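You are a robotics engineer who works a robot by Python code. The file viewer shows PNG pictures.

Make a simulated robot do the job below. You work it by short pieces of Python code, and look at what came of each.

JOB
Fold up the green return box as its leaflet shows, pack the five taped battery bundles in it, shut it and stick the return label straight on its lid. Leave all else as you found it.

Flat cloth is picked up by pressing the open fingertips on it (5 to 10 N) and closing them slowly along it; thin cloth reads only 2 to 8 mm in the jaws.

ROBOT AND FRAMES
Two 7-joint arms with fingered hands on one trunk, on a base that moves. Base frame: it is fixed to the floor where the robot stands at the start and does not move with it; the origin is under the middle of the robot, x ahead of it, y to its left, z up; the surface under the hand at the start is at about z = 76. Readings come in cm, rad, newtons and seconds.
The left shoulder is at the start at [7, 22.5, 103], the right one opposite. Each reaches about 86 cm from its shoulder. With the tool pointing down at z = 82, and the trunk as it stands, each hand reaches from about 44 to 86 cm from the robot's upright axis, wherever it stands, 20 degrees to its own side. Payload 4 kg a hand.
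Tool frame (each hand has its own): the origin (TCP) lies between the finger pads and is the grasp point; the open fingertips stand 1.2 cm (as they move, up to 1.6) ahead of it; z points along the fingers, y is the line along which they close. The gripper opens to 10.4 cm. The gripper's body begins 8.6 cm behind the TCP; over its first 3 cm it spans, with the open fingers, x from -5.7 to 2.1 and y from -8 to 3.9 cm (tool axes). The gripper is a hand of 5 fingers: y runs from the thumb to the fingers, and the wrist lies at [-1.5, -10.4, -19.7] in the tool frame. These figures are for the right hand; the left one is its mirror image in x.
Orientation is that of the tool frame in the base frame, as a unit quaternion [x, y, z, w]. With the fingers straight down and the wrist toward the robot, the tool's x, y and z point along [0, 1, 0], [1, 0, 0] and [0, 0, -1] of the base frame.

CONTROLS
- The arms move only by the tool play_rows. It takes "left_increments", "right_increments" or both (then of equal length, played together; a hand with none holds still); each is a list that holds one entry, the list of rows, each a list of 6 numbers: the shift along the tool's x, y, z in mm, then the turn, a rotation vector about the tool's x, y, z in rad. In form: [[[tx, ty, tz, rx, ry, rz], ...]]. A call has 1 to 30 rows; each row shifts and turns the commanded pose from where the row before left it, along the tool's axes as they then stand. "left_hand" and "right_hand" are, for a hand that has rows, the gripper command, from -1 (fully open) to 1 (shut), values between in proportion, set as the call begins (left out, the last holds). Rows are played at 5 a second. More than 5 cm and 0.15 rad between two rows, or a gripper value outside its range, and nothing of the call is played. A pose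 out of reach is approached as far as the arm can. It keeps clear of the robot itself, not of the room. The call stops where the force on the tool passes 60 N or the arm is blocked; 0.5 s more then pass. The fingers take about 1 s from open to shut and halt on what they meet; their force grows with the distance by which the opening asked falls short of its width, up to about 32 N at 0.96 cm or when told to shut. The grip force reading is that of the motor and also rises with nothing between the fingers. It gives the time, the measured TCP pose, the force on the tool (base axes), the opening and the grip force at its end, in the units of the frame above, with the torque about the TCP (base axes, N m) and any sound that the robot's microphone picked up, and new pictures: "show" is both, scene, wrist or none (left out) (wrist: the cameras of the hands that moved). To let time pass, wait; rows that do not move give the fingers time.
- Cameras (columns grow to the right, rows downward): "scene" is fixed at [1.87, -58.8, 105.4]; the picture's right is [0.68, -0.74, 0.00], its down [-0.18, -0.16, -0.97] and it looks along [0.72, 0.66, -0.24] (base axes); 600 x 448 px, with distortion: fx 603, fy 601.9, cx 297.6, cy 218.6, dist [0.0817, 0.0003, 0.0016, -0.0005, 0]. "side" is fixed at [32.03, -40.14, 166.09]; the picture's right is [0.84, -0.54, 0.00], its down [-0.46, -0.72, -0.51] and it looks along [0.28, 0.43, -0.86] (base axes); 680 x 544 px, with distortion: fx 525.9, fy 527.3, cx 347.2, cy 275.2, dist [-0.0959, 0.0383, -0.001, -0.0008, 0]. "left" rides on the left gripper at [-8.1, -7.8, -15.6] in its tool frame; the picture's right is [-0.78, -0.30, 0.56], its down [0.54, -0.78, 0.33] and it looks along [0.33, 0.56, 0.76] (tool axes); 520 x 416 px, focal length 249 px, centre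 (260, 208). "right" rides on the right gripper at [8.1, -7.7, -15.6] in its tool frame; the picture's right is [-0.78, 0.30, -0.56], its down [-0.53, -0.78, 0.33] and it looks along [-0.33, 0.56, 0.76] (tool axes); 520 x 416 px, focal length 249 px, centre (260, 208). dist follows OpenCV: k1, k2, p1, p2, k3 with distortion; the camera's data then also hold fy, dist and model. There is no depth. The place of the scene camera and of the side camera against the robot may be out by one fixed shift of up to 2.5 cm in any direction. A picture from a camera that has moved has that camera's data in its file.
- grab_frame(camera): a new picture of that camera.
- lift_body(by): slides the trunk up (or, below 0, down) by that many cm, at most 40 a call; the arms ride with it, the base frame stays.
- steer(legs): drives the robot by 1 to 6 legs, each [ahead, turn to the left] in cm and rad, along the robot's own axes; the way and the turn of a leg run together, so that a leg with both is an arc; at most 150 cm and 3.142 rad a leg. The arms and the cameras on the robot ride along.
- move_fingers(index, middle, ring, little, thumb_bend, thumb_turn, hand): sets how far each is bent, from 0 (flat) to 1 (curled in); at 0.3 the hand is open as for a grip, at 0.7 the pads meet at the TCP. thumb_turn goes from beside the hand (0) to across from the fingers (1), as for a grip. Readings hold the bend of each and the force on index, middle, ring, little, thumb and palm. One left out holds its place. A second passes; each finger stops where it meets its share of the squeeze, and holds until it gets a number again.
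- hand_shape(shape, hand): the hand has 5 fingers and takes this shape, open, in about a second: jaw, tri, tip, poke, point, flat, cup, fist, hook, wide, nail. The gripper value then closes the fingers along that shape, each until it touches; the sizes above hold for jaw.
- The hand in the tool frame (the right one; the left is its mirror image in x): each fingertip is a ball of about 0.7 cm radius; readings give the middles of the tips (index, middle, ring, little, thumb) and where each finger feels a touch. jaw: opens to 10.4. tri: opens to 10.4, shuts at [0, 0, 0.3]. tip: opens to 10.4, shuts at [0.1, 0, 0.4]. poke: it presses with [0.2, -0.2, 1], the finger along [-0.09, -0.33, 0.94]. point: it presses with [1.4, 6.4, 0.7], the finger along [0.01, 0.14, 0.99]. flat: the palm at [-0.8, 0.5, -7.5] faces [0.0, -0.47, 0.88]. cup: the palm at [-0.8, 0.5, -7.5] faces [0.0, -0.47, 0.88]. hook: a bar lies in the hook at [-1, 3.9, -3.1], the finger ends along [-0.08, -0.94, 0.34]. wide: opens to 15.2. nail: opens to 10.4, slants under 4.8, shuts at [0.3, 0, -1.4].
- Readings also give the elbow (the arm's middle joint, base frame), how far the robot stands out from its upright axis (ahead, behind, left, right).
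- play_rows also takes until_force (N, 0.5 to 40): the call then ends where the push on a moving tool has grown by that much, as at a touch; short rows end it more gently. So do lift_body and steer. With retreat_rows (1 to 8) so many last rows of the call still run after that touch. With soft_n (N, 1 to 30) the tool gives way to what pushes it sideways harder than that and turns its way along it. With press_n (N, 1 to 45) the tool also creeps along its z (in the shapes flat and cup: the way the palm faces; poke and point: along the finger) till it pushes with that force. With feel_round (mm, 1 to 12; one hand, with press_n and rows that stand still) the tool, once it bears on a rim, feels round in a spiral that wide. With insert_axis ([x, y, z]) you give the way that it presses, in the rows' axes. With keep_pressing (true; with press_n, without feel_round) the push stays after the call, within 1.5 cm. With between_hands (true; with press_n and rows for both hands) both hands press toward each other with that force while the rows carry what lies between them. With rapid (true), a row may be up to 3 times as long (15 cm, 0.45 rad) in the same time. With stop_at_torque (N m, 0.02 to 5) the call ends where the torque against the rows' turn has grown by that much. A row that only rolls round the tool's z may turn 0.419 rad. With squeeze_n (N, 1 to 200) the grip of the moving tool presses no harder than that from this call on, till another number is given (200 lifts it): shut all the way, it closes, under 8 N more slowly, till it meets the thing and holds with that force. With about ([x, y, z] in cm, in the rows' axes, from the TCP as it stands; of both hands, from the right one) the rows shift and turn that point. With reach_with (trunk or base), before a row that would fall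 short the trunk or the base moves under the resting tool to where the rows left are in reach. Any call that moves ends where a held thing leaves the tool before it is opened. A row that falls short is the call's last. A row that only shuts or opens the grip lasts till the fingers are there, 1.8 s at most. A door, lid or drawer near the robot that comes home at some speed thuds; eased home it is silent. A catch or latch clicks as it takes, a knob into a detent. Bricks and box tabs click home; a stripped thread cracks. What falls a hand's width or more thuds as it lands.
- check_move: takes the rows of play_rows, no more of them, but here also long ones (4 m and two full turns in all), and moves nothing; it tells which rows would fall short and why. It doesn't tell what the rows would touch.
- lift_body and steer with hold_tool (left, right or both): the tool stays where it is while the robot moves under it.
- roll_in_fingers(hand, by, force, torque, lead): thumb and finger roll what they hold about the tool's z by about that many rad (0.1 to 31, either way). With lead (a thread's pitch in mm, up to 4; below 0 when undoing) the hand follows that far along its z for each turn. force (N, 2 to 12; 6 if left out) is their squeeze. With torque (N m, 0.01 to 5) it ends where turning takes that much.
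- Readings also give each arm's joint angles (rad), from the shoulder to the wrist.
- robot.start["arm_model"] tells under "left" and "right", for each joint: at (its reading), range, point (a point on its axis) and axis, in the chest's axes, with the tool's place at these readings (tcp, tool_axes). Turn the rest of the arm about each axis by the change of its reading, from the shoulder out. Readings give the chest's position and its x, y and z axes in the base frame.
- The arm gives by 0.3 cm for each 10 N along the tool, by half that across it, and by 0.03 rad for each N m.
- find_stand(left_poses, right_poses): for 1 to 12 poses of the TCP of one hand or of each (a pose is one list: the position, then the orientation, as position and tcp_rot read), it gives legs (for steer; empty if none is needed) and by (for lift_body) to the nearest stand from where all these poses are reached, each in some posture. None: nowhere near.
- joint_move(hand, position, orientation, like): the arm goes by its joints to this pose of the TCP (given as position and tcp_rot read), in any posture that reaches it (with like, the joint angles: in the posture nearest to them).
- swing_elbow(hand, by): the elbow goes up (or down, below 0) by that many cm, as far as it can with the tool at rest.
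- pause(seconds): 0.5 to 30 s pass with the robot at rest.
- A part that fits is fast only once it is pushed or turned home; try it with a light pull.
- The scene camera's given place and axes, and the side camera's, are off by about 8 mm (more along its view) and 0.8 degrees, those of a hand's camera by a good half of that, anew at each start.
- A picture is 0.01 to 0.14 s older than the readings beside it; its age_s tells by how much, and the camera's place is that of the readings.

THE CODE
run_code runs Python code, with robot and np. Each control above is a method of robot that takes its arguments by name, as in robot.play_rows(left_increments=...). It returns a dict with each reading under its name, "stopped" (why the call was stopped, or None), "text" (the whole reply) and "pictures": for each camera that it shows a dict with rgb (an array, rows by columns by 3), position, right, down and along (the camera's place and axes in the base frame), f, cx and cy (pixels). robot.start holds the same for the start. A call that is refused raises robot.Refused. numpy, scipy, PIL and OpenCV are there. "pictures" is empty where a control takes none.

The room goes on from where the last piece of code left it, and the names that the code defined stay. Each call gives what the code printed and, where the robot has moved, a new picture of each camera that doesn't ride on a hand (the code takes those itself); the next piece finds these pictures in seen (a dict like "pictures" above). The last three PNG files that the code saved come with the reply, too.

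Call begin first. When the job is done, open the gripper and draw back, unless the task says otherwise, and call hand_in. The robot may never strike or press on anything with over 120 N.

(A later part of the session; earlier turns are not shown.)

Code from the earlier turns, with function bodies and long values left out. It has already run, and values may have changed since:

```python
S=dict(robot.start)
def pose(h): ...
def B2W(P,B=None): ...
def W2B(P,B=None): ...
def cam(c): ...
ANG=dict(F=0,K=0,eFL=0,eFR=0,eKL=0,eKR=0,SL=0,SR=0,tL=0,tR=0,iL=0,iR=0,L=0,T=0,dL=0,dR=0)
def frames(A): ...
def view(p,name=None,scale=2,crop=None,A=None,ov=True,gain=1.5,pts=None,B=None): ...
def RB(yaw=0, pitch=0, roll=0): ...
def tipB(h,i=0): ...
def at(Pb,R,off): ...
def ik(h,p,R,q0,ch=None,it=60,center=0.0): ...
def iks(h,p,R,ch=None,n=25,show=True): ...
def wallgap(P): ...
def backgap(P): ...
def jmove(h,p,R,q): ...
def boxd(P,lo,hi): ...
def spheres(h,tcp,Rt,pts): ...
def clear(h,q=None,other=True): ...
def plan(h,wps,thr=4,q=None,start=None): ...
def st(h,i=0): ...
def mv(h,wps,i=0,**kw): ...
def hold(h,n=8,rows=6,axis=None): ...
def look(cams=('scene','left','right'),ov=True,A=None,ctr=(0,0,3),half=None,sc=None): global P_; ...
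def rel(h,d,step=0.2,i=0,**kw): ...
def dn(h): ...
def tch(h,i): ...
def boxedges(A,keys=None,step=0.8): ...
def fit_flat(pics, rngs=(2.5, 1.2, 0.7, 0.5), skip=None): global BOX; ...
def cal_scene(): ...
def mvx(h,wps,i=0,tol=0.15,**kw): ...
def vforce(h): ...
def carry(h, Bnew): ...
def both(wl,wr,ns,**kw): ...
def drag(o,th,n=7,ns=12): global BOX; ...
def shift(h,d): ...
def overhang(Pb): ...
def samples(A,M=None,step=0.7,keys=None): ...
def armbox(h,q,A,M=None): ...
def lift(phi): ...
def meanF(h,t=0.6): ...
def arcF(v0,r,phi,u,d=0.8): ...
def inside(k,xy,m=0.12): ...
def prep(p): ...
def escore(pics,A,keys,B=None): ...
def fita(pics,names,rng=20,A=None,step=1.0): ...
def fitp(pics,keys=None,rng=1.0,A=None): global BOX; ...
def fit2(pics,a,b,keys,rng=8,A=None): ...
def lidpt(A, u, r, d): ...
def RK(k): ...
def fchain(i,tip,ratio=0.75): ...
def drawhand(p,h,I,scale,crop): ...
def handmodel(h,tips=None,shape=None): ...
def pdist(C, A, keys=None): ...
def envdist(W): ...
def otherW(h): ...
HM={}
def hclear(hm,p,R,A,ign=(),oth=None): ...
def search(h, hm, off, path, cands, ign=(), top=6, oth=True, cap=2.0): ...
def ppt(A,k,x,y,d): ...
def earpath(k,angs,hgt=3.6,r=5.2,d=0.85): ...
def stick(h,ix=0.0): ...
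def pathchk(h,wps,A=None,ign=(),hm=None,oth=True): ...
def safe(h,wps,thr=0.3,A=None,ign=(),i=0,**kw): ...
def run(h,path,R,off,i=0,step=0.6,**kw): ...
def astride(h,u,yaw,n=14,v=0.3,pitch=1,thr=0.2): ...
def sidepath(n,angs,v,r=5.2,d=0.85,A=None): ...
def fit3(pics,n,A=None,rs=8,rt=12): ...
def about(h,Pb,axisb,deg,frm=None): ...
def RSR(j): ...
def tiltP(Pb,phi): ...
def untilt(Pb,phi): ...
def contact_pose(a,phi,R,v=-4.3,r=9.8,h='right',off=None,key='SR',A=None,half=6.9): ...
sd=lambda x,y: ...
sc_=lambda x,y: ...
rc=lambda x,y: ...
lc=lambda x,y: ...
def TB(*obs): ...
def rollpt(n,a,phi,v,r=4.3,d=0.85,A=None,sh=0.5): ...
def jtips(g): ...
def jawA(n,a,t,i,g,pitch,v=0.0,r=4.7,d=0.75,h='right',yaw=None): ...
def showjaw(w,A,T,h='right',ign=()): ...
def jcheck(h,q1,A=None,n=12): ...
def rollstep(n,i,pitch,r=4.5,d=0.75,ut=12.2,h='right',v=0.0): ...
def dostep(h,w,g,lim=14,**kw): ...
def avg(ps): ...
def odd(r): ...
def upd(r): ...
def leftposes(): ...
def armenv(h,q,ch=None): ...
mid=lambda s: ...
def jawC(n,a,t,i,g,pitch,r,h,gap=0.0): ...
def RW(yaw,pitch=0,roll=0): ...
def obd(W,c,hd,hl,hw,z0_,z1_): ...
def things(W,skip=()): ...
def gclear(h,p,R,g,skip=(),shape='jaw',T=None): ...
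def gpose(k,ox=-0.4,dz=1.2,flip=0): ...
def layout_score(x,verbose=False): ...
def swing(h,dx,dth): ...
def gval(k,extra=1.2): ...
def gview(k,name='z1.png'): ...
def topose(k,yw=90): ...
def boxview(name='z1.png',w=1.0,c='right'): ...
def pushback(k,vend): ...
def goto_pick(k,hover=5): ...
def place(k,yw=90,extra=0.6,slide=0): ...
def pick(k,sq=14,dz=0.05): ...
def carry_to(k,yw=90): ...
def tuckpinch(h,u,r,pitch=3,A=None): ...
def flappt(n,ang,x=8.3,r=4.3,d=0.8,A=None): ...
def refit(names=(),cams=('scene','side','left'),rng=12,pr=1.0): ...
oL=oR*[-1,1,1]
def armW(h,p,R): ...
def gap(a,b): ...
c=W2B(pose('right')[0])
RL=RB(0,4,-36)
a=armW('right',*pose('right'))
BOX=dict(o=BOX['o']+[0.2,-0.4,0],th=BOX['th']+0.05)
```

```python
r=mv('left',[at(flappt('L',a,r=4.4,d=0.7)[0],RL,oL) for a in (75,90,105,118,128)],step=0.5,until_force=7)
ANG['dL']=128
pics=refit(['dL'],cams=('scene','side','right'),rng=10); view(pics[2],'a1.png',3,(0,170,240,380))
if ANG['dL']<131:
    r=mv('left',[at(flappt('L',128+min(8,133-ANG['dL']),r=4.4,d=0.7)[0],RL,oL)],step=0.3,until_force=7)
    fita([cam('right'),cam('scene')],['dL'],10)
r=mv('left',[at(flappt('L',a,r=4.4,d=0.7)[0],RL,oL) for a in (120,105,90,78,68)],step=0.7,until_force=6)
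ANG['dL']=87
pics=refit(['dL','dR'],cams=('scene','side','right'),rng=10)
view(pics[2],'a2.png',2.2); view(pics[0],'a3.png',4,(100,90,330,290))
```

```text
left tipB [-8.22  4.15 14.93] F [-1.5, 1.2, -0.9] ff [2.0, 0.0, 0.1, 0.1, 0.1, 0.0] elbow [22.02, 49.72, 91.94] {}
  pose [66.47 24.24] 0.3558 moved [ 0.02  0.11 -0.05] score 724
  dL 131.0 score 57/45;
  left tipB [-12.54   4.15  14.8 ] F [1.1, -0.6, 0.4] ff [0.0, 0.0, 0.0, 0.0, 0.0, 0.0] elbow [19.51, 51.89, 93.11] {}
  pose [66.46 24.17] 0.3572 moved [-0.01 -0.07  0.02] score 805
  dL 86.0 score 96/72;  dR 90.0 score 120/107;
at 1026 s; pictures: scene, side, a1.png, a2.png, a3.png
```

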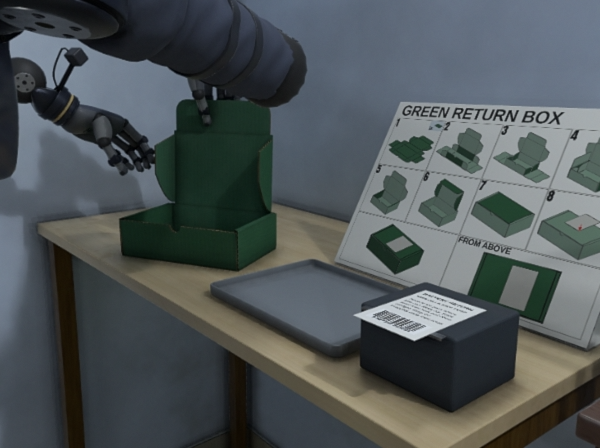

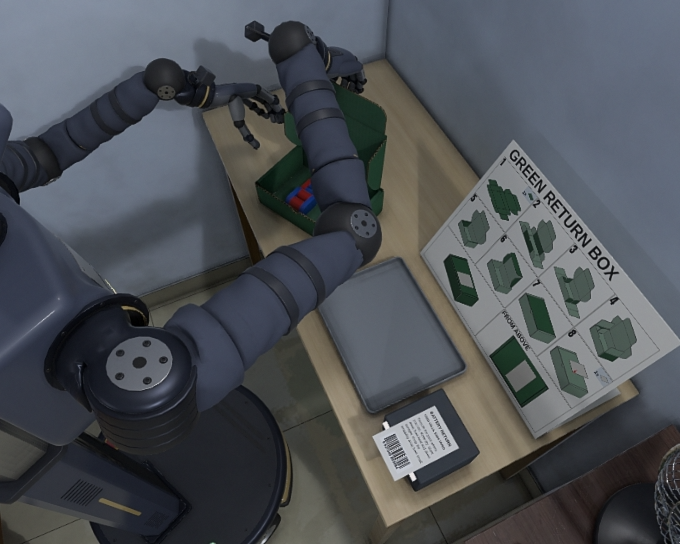

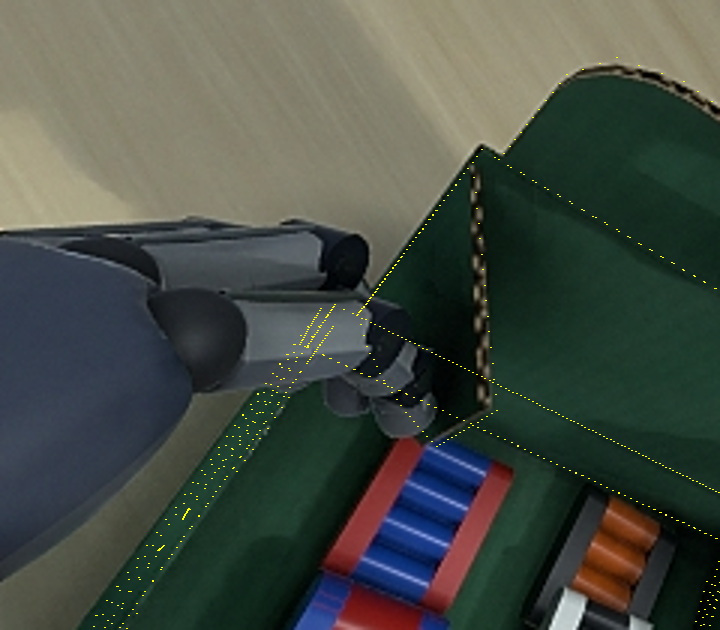

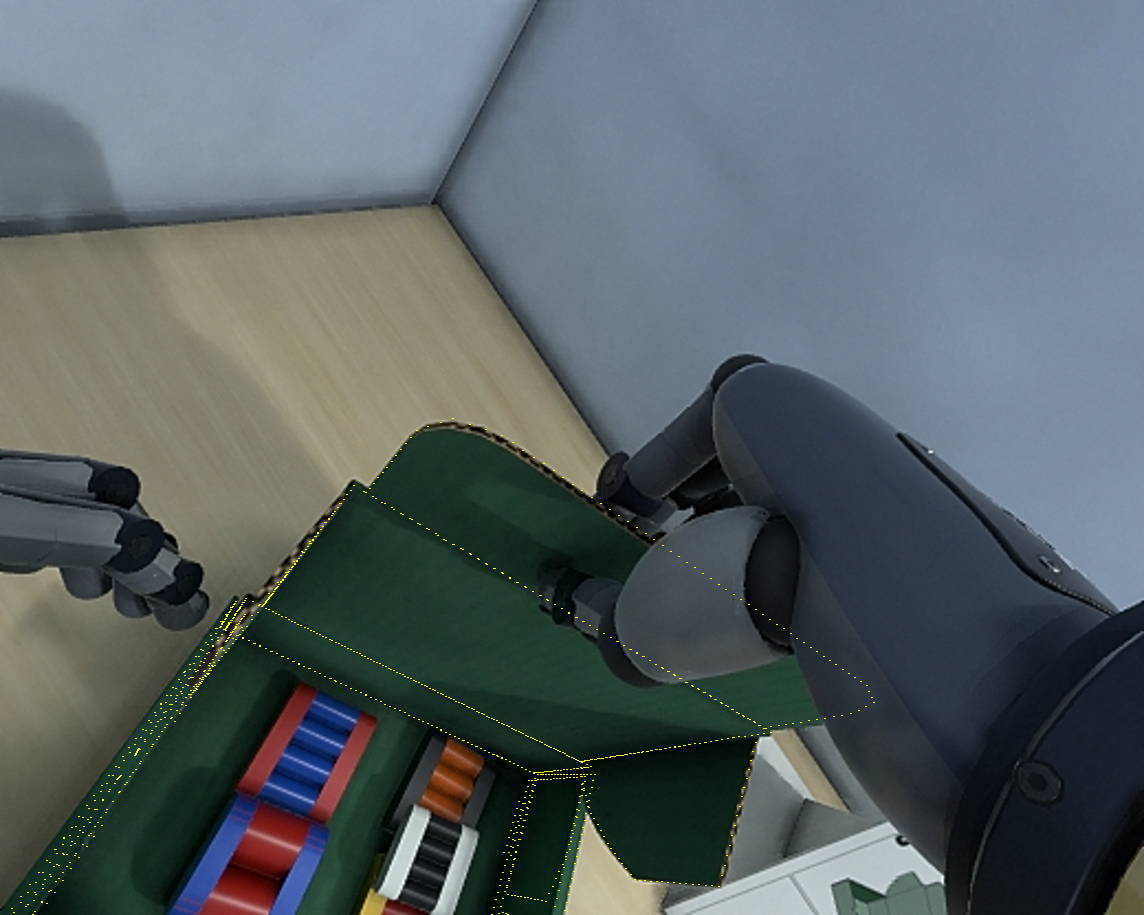

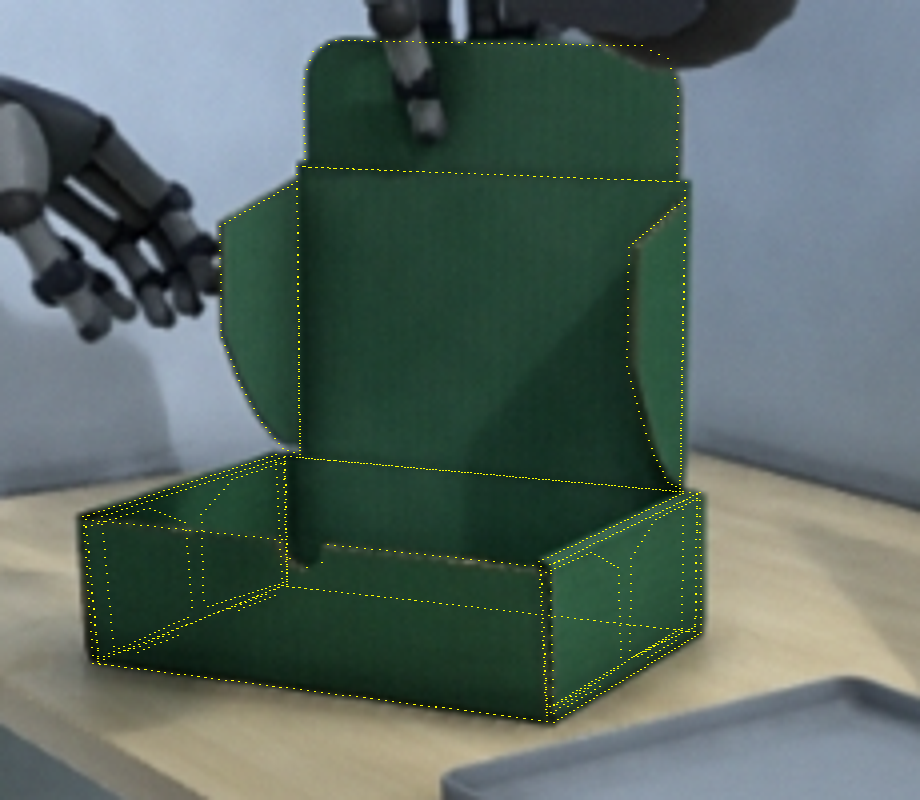

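```python
p,R=pose('left')
safe('left',[(B2W(W2B(p)+[-4,-1,1]),R)],thr=0.5)
r=upd(robot.play_rows(right_increments=[[[0,0,-1.0,0,0,0]]*2+[[0]*6]*1])); 
upd(robot.play_rows(right_increments=[[[0]*6]*4],right_hand=-0.3)); HM['right']=handmodel('right'); st('right')
p,R=pose('right')
wps=[(p+[0,0,6.5],R),(B2W([24,3,29]),RB(10,10,5))]
print(pathchk('right',wps)); plan('right',wps,thr=5)
def tpose(h,u,r,T,pitch,L=None,yaw=None):
    A=dict(ANG,T=T); 
    if L is not None: A['L']=L
    R=RB((6 if h=='right' else -6) if yaw is None else yaw,pitch); return at(ppt(A,'T',u,r,0.0),R,np.array([0,0,0.3])),A
for h in ('left','right'):
    q=np.array(S[h+'_joint angles'])
    for T,pt in [(0,5),(20,30),(45,50),(70,62),(100,72)]:
        (p,R),A=tpose(h,0,4.3,T,pt)
        q,e,m,pts=ik(h,p,R,q,center=0.2,it=60)
        print(h,T,pt,'m %.2f e %.2f'%(m,e),q,pts[3],{k:v for k,v in clear(h,q,other=False).items() if v[0]<6})
```

```text
path [(2.38, 'dL', 'ixD'), (4.58, 'L', 'ixD'), (6.41, 'T', 'ixM'), (6.87, 'other', 'cam')]
 plan left margin 0.56 err 0.00 {} q [ 0.49  0.76 -0.39  1.95  0.92 -1.09  0.89] elbow [16.42 53.88 94.5 ]
  left tipB [-16.54   3.27  15.64] F [0.4, -0.2, -0.5] ff [0.0, 0.0, 0.1, 0.0, 0.0, 0.1] elbow [16.75, 53.91, 94.24] {}
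  right tipB [-3.65 13.16 22.35] F [0.8, 0.0, 0.3] ff [0.0, 0.1, 0.1, 0.0, 0.0, 0.0] elbow [55.41, -4.31, 107.53] {}
 path [(2.44, 'T', 'ixD'), (3.43, 'L', 'thD'), (7.66, 'dL', 'thD'), (8.81, 'dR', 'ixD')]
2.44
 plan right margin 0.43 err 0.00 {} q [ 1.14  0.8  -0.71  1.75  1.   -1.38  0.5 ] elbow [ 52.88 -28.89 106.5 ]
left 0 5 m 0.54 e 0.00 [ 1.41  0.24 -1.16  1.37  0.73 -1.47  0.93] [ 39.56  44.34 110.66] {}
left 20 30 m 0.64 e 0.00 [ 1.3   0.38 -1.3   1.75  0.24 -1.37  1.25] [ 36.41  48.02 107.18] {}
left 45 50 m 0.64 e 0.00 [ 1.05  0.41 -1.29  1.88 -0.34 -1.32  1.36] [33.18 47.73 99.95] {}
left 70 62 m 0.66 e 0.00 [ 0.81  0.38 -1.22  1.85 -0.76 -1.19  1.43] [29.65 45.85 94.04] {}
left 100 72 m 0.74 e 0.00 [ 0.65  0.34 -1.16  1.74 -1.15 -1.08  1.61] [26.76 43.67 90.31] {}
right 0 5 m 0.60 e 0.00 [ 1.46  0.2  -1.24  1.32  0.81 -1.38  0.9 ] [ 57.03  -8.63 112.14] {}
right 20 30 m 0.72 e 0.00 [ 1.33  0.35 -1.34  1.72  0.28 -1.28  1.24] [ 56.87 -13.8  108.1 ] {}
right 45 50 m 0.66 e 0.00 [ 1.08  0.39 -1.32  1.85 -0.32 -1.23  1.38] [ 54.26 -15.77 100.64] {}
right 70 62 m 0.69 e 0.00 [ 0.85  0.37 -1.25  1.83 -0.74 -1.12  1.46] [ 50.52 -16.47  94.74] {'disp': (3.9, 'elbow')}
right 100 72 m 0.73 e 0.00 [ 0.68  0.33 -1.19  1.71 -1.15 -1.02  1.66] [ 46.98 -16.39  90.89] {'tray': (3.5, 'elbow'), 'disp': (0.9, 'elbow')}
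at 1030 s; pictures: scene, side
```

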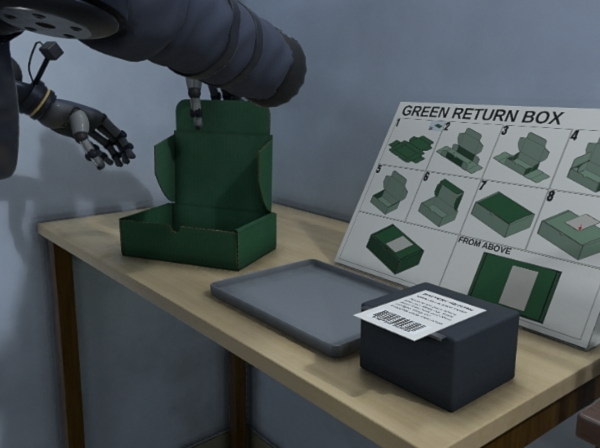

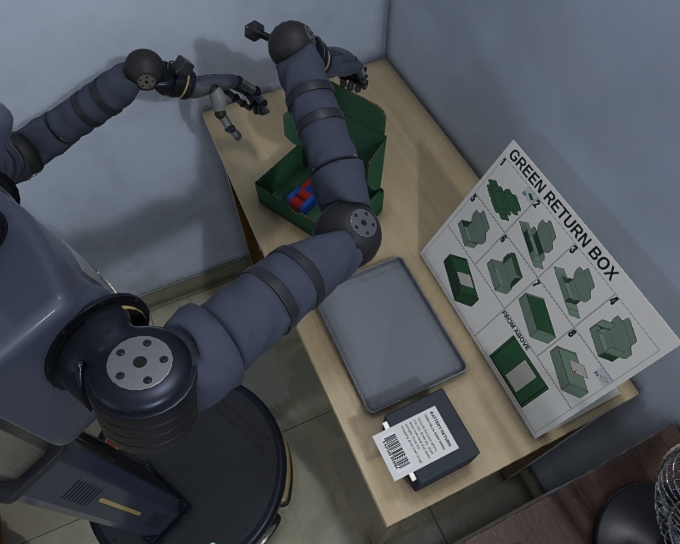

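```python
p,R=pose('right')
safe('right',[(p+[0,0,6.5],R),(B2W([25,0,29]),RB(28,12,8))],thr=1)
pics=refit(['L'],cams=('scene','side','right'),rng=6)
(tp,A)=tpose('left',0,4.2,0,8)
p,R=pose('left')
wps=[(B2W(W2B(p)+[-1,1,15]),RB(-6,8,-15)),(tp[0]+[0,0,5.5],tp[1]),tp]
safe('left',wps,thr=0.8)
look(('scene','side','right'))
```

```text
path [(2.12, 'T', 'ixD'), (3.43, 'L', 'thD'), (7.66, 'dL', 'thD'), (8.68, 'dR', 'midD')]
 plan right margin 0.43 err 0.00 {} q [ 1.04  0.89 -0.58  1.73  1.34 -1.29  0.13] elbow [ 50.81 -31.88 105.64]
  right tipB [22.67  3.07 29.53] F [0.1, -0.2, 0.9] ff [0.0, 0.0, 0.1, 0.0, 0.1, 0.0] elbow [51.32, -31.71, 105.71] {}
  pose [66.5  24.06] 0.3574 moved [ 0.04 -0.11  0.  ] score 1105
  L -1.0 score 125/94;
 path [(3.06, 'T', 'ixD'), (4.45, 'L', 'thD'), (5.19, 'dL', 'ixD'), (10.06, 'SL', 'thD')]
 plan left margin 0.37 err 0.00 {} q [ 1.27  0.19 -0.97  1.42  0.52 -1.53  0.84] elbow [ 39.28  42.59 106.37]
  left tipB [ 0.78 12.65 24.86] F [-0.5, 0.0, -0.4] ff [0.0, 0.0, 0.0, 0.0, 0.0, 0.0] elbow [39.36, 42.64, 105.71] {}
at 1039 s; pictures: scene, side, v_scene.png, v_side.png, v_right.png
```

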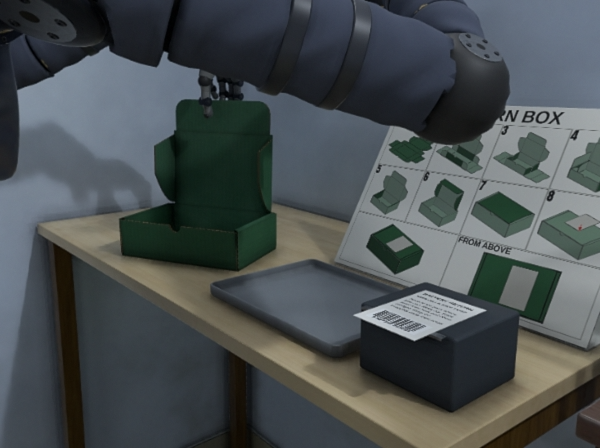

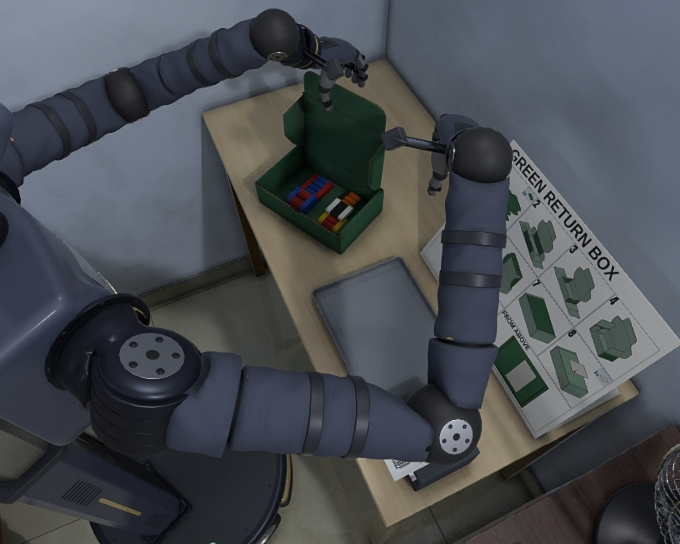

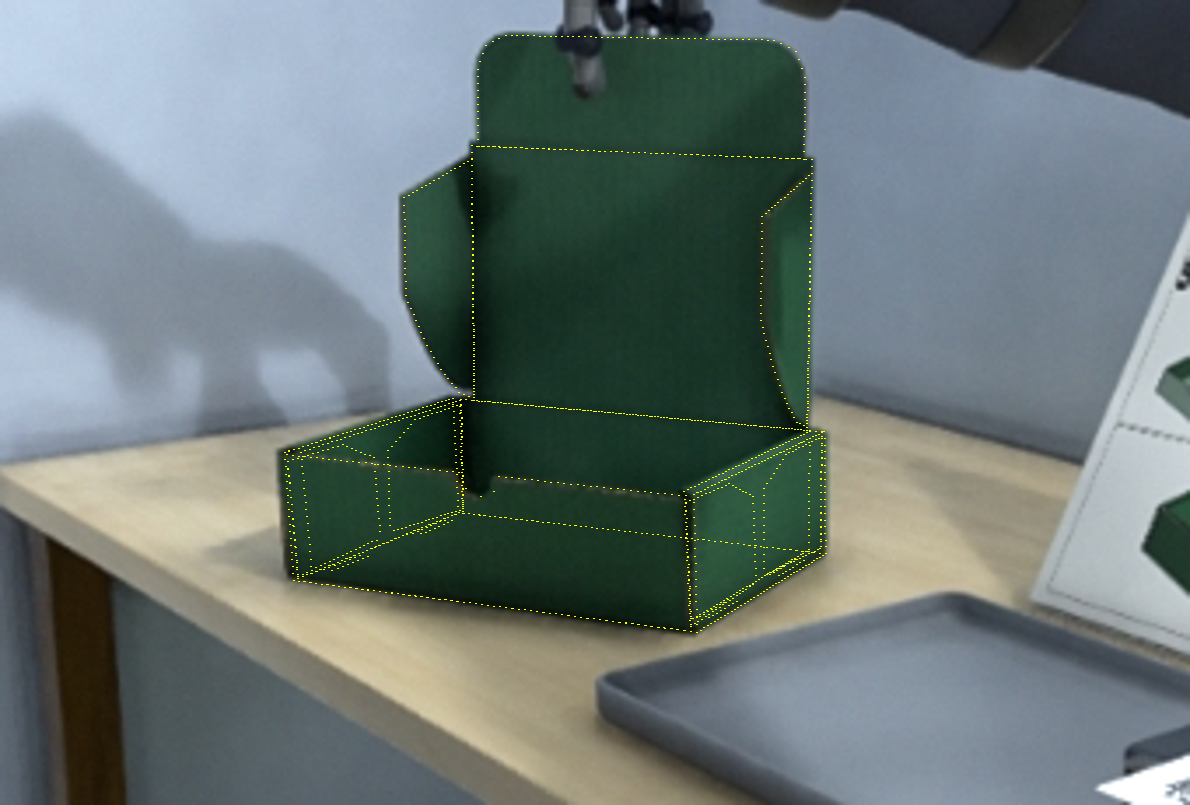

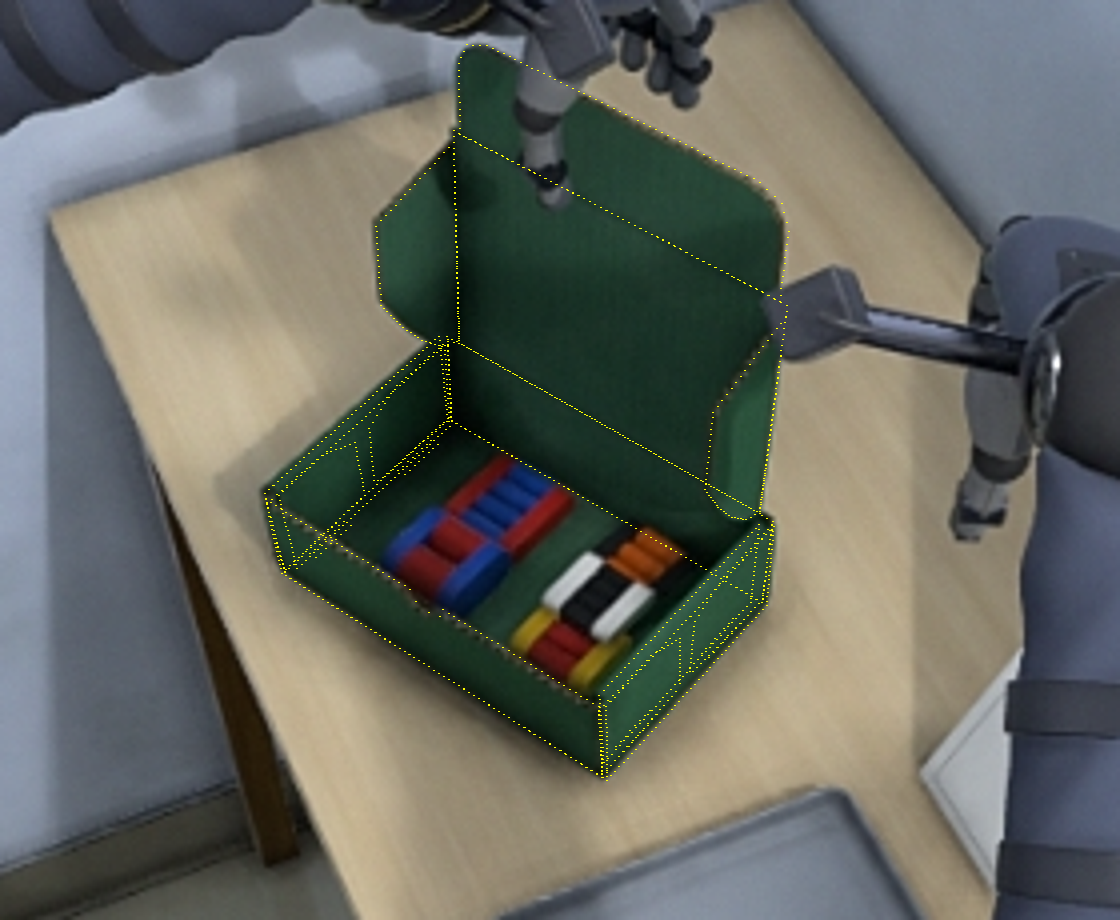

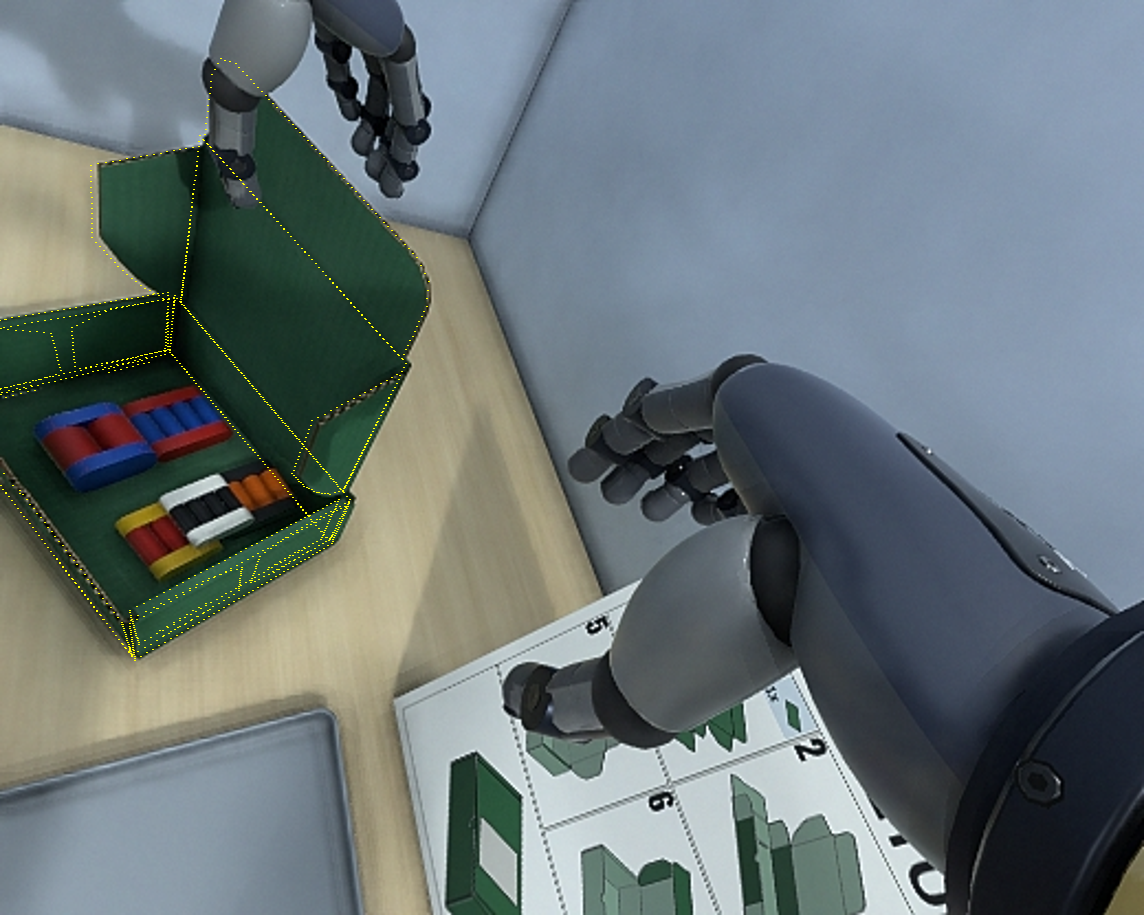

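```python
upd(robot.play_rows(left_increments=[[[0]*6]*6],left_hand=1,squeeze_n=24)); HM['left']=handmodel('left'); st('left'); st('left',4)
print(W2B(pose('left')[0]),W2B(tp[0]))
for T,pt,L in [(6,22,0),(16,34,2),(30,46,3),(45,55,3)]:
    wp,A=tpose('left',0,4.2,T,pt,L)
    r=mv('left',[wp],step=0.3,astep=0.04,until_force=14)
    if r['stopped']: break
ANG.update(T=T,L=L)
pics=[cam(c) for c in ('scene','side','right')]
fit2(pics,'L','T',['L','T','dL','dR'],10)
look(('scene','right'))
```

```text
left tipB [ 0.29  8.89 24.33] F [-1.1, 0.1, -0.9] ff [12.8, 5.5, 3.4, 0.1, 21.8, 0.0] elbow [39.39, 42.7, 106.03] {}
  left tipB [-0.24  7.71 24.39] F [-1.1, 0.1, -0.9] ff [12.8, 5.5, 3.4, 0.1, 21.8, 0.0] elbow [39.39, 42.7, 106.03] {}
[-0.23  8.58 24.69] [-0.    8.7  24.78]
  left tipB [ 0.73  8.25 24.64] F [-0.7, 1.2, -0.3] ff [13.0, 5.3, 4.9, 0.0, 24.1, 0.1] elbow [37.27, 44.19, 103.68] {}
  left tipB [ 0.65  6.83 24.63] F [-0.3, 0.5, -2.6] ff [14.1, 4.1, 6.4, 0.0, 25.4, 0.0] elbow [35.58, 46.0, 101.19] {}
  left tipB [ 0.47  5.43 24.32] F [-0.9, -1.5, 3.2] ff [16.0, 4.1, 6.9, 0.0, 26.7, 0.1] elbow [33.31, 46.82, 98.78] {}
  left tipB [ 0.57  4.47 23.96] F [-2.6, 2.2, 7.3] ff [16.2, 5.0, 7.1, 0.0, 25.0, 0.0] elbow [31.73, 46.44, 97.28] {}
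  L 5.0 T 39.0 score 309
at 1049 s; pictures: scene, side, v_scene.png, v_right.png
```

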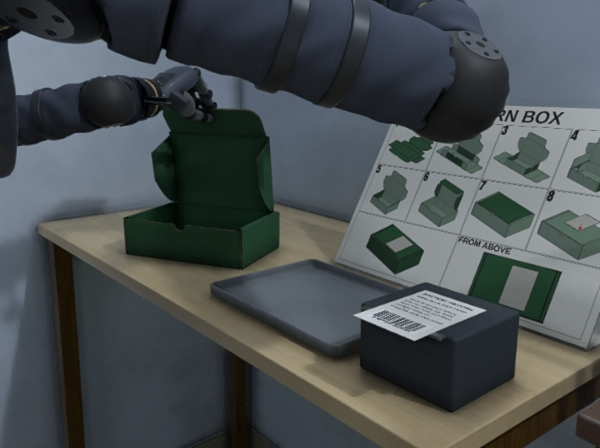

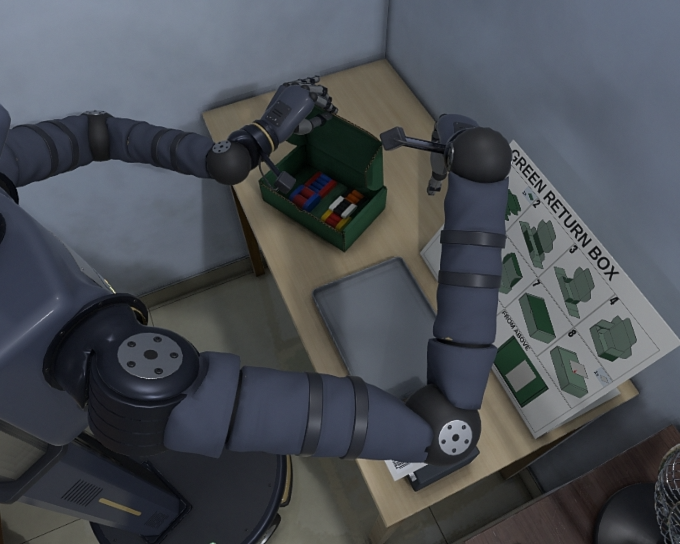

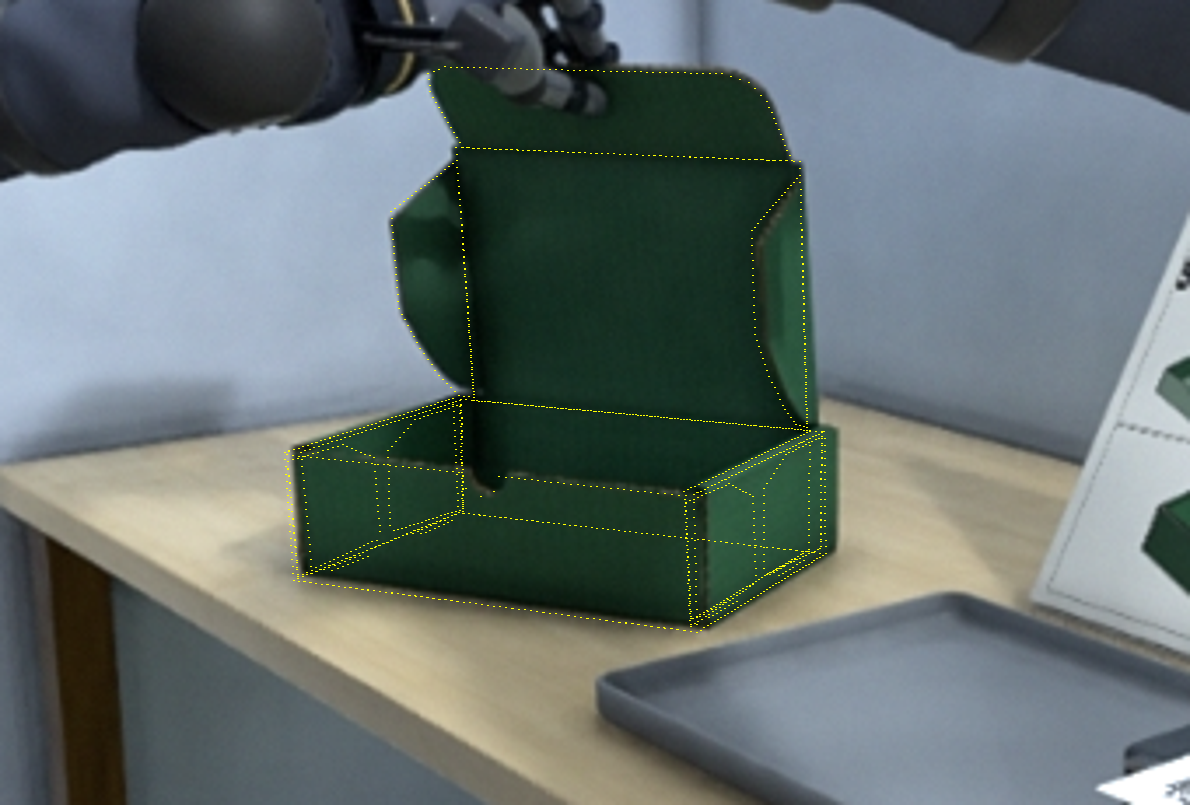

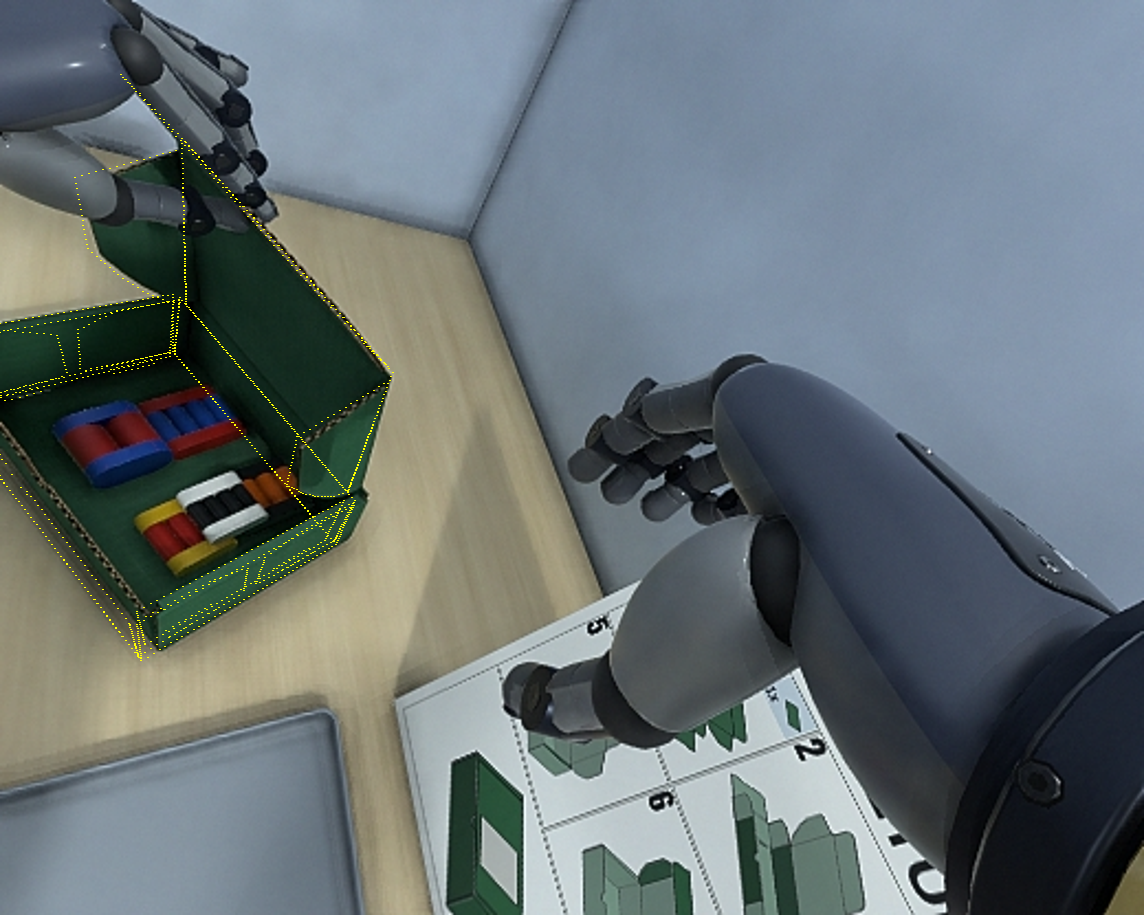

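```python
def refit2(cams=('scene','side','right'),rng=8,pr=1.0):
    pics=[cam(c) for c in cams]
    fitp(pics,keys=['base','F','SR','SL','tR','tL'],rng=pr)
    fit2(pics,'L','T',['L','T','dL','dR'],rng)
    return pics
def pinchinfo(h='left'):
    m=(tipB(h,0)+tipB(h,4))/2; Fr=frames(ANG)['T']; loc=np.linalg.inv(Fr)@np.r_[m,1]; print('  pinch in tuck frame',loc[:3].round(2)); return loc
BOX=dict(o=BOX['o']+[0.8,0.3,0],th=BOX['th']); ANG['L']=8; ANG['T']=35
pics=refit2(); pinchinfo()
for T,pt,L in [(55,62,8),(68,70,8),(80,75,8)]:
    wp,A=tpose('left',0,4.2,T,pt,L)
    r=mv('left',[wp],step=0.3,astep=0.04,until_force=12)
    if r['stopped']: break
ANG.update(T=T,L=L)
pics=refit2(); pinchinfo()
look(('scene','right'))
```

```text
pose [67.45 24.36] 0.3598 moved [0.15 0.   0.03] score 717
  L 10.0 T 33.0 score 447
  pinch in tuck frame [ 0.21  4.21 -0.07]
  left tipB [ 0.63  2.81 22.57] F [-2.7, 1.7, 7.8] ff [13.6, 6.3, 7.5, 0.0, 20.5, 0.0] elbow [30.8, 46.71, 95.45] {}
  left tipB [ 0.6   2.36 21.78] F [-3.1, 3.2, 8.2] ff [13.2, 6.0, 7.5, 0.0, 19.9, 0.0] elbow [29.95, 46.55, 94.79] {}
  left tipB [ 0.58  2.14 20.76] F [-2.4, 4.0, 7.4] ff [13.6, 6.5, 7.7, 0.0, 20.5, 0.1] elbow [29.39, 45.92, 93.97] {}
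  pose [67.49 24.32] 0.3575 moved [ 0.04 -0.04 -0.03] score 636
  L 8.0 T 84.0 score 441
  pinch in tuck frame [0.21 4.3  0.21]
at 1053 s; pictures: scene, side, v_scene.png, v_right.png
```

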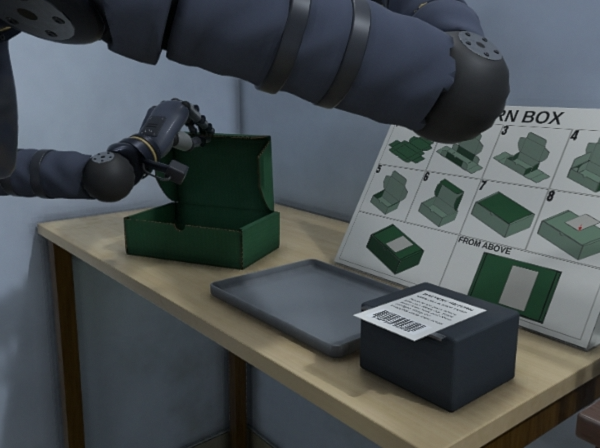

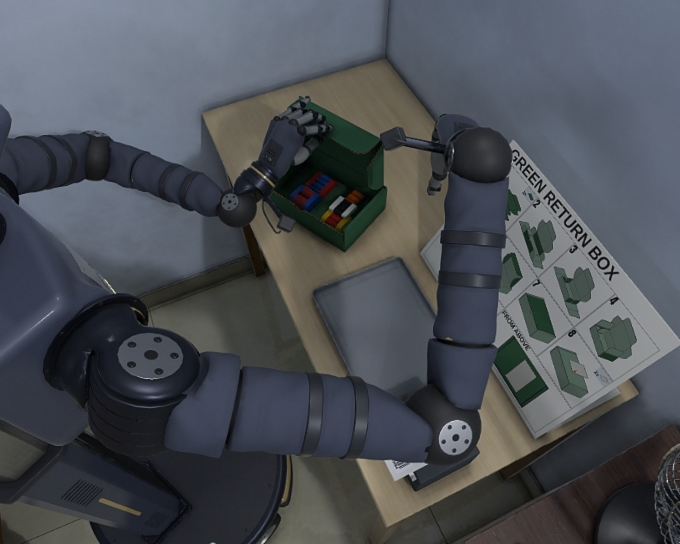

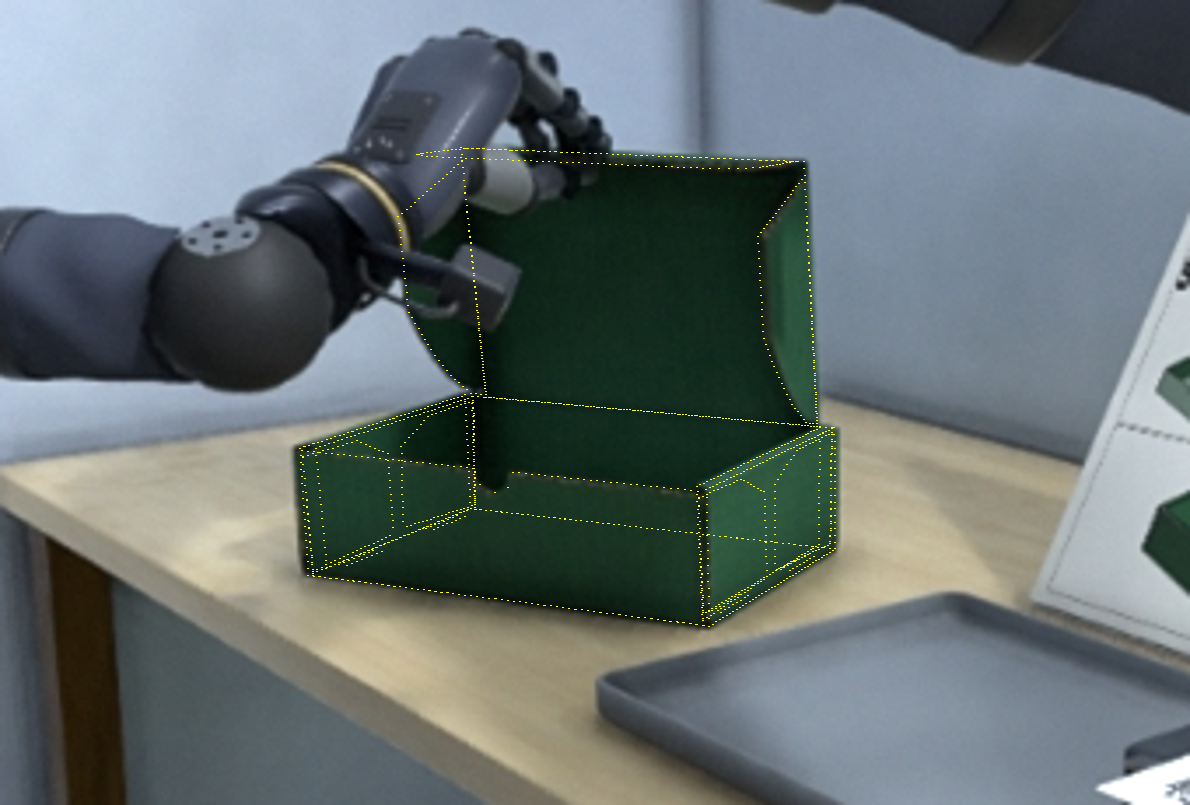

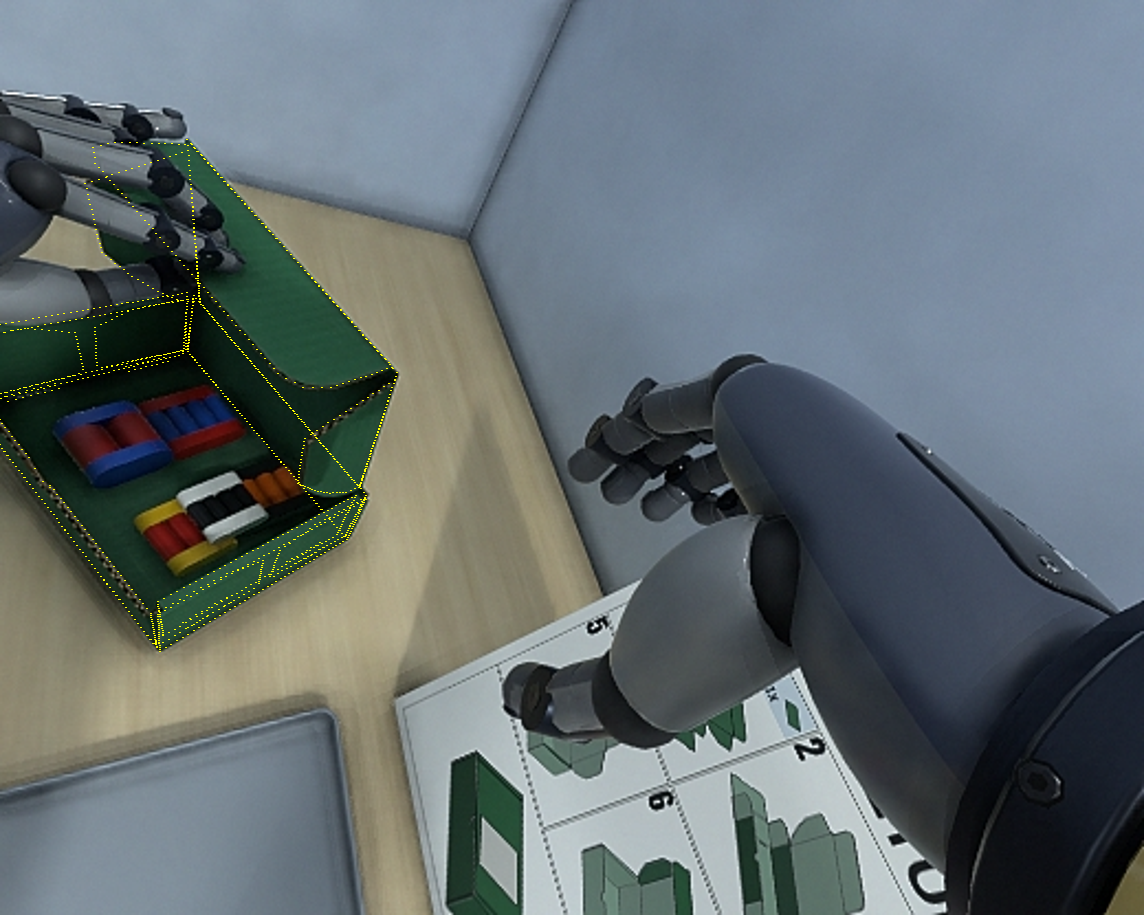

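```python
upd(robot.play_rows(left_increments=[[[0]*6]*3],left_hand=1,squeeze_n=12)); st('left')
wps=[tpose('left',0,4.2,T,pt,L)[0] for T,pt,L in [(90,78,6),(98,80,4)]]
plan('left',wps,thr=8)
r=mv('left',wps,step=0.3,astep=0.04,until_force=10)
ANG.update(T=100,L=4)
pics=refit2(); pinchinfo(); view(pics[2],'a1.png',3,(0,0,240,320))
r=mv('left',[tpose('left',0,4.2,T,pt,L)[0] for T,pt,L in [(85,74,3),(74,68,2)]],step=0.4,astep=0.05,until_force=10)
upd(robot.play_rows(left_increments=[[[0]*6]*4],left_hand=0.2)); HM['left']=handmodel('left'); st('left')
ANG.update(T=66,L=0)
pics=refit2(rng=10); view(pics[2],'a2.png',3,(0,0,240,320)); view(pics[0],'a3.png',4,(100,90,330,290))
```

```text
left tipB [ 0.64  2.17 20.62] F [-1.4, 2.6, 6.9] ff [11.1, 3.4, 2.1, 0.0, 11.0, 0.0] elbow [29.37, 46.11, 93.76] {}
 plan left margin 0.73 err 0.00 {} q [ 0.81  0.37 -1.42  1.63 -1.24 -1.28  1.84] elbow [29.66 45.27 93.65]
  left tipB [ 0.89  3.11 20.04] F [-0.8, 0.9, 5.5] ff [8.7, 5.6, 1.8, 0.1, 10.0, 0.0] elbow [29.96, 45.03, 93.39] {}
  pose [67.7  24.08] 0.3611 moved [ 0.2  -0.24  0.05] score 606
  L 4.0 T 100.0 score 441
  pinch in tuck frame [0.25 4.54 0.11]
  left tipB [ 0.42  3.92 21.51] F [-1.6, 1.7, 2.5] ff [9.3, 3.1, 0.4, 0.0, 10.4, 0.0] elbow [30.42, 46.18, 94.72] {}
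  left tipB [ 0.6   5.21 23.55] F [0.8, -0.4, 0.2] ff [0.0, 0.0, 0.0, 0.1, 0.0, 0.1] elbow [30.34, 46.05, 95.27] {}
  pose [67.78 24.05] 0.3620 moved [ 0.08 -0.03  0.01] score 641
  L 0.0 T 68.0 score 379
at 1061 s; pictures: scene, side, a1.png, a2.png, a3.png
```

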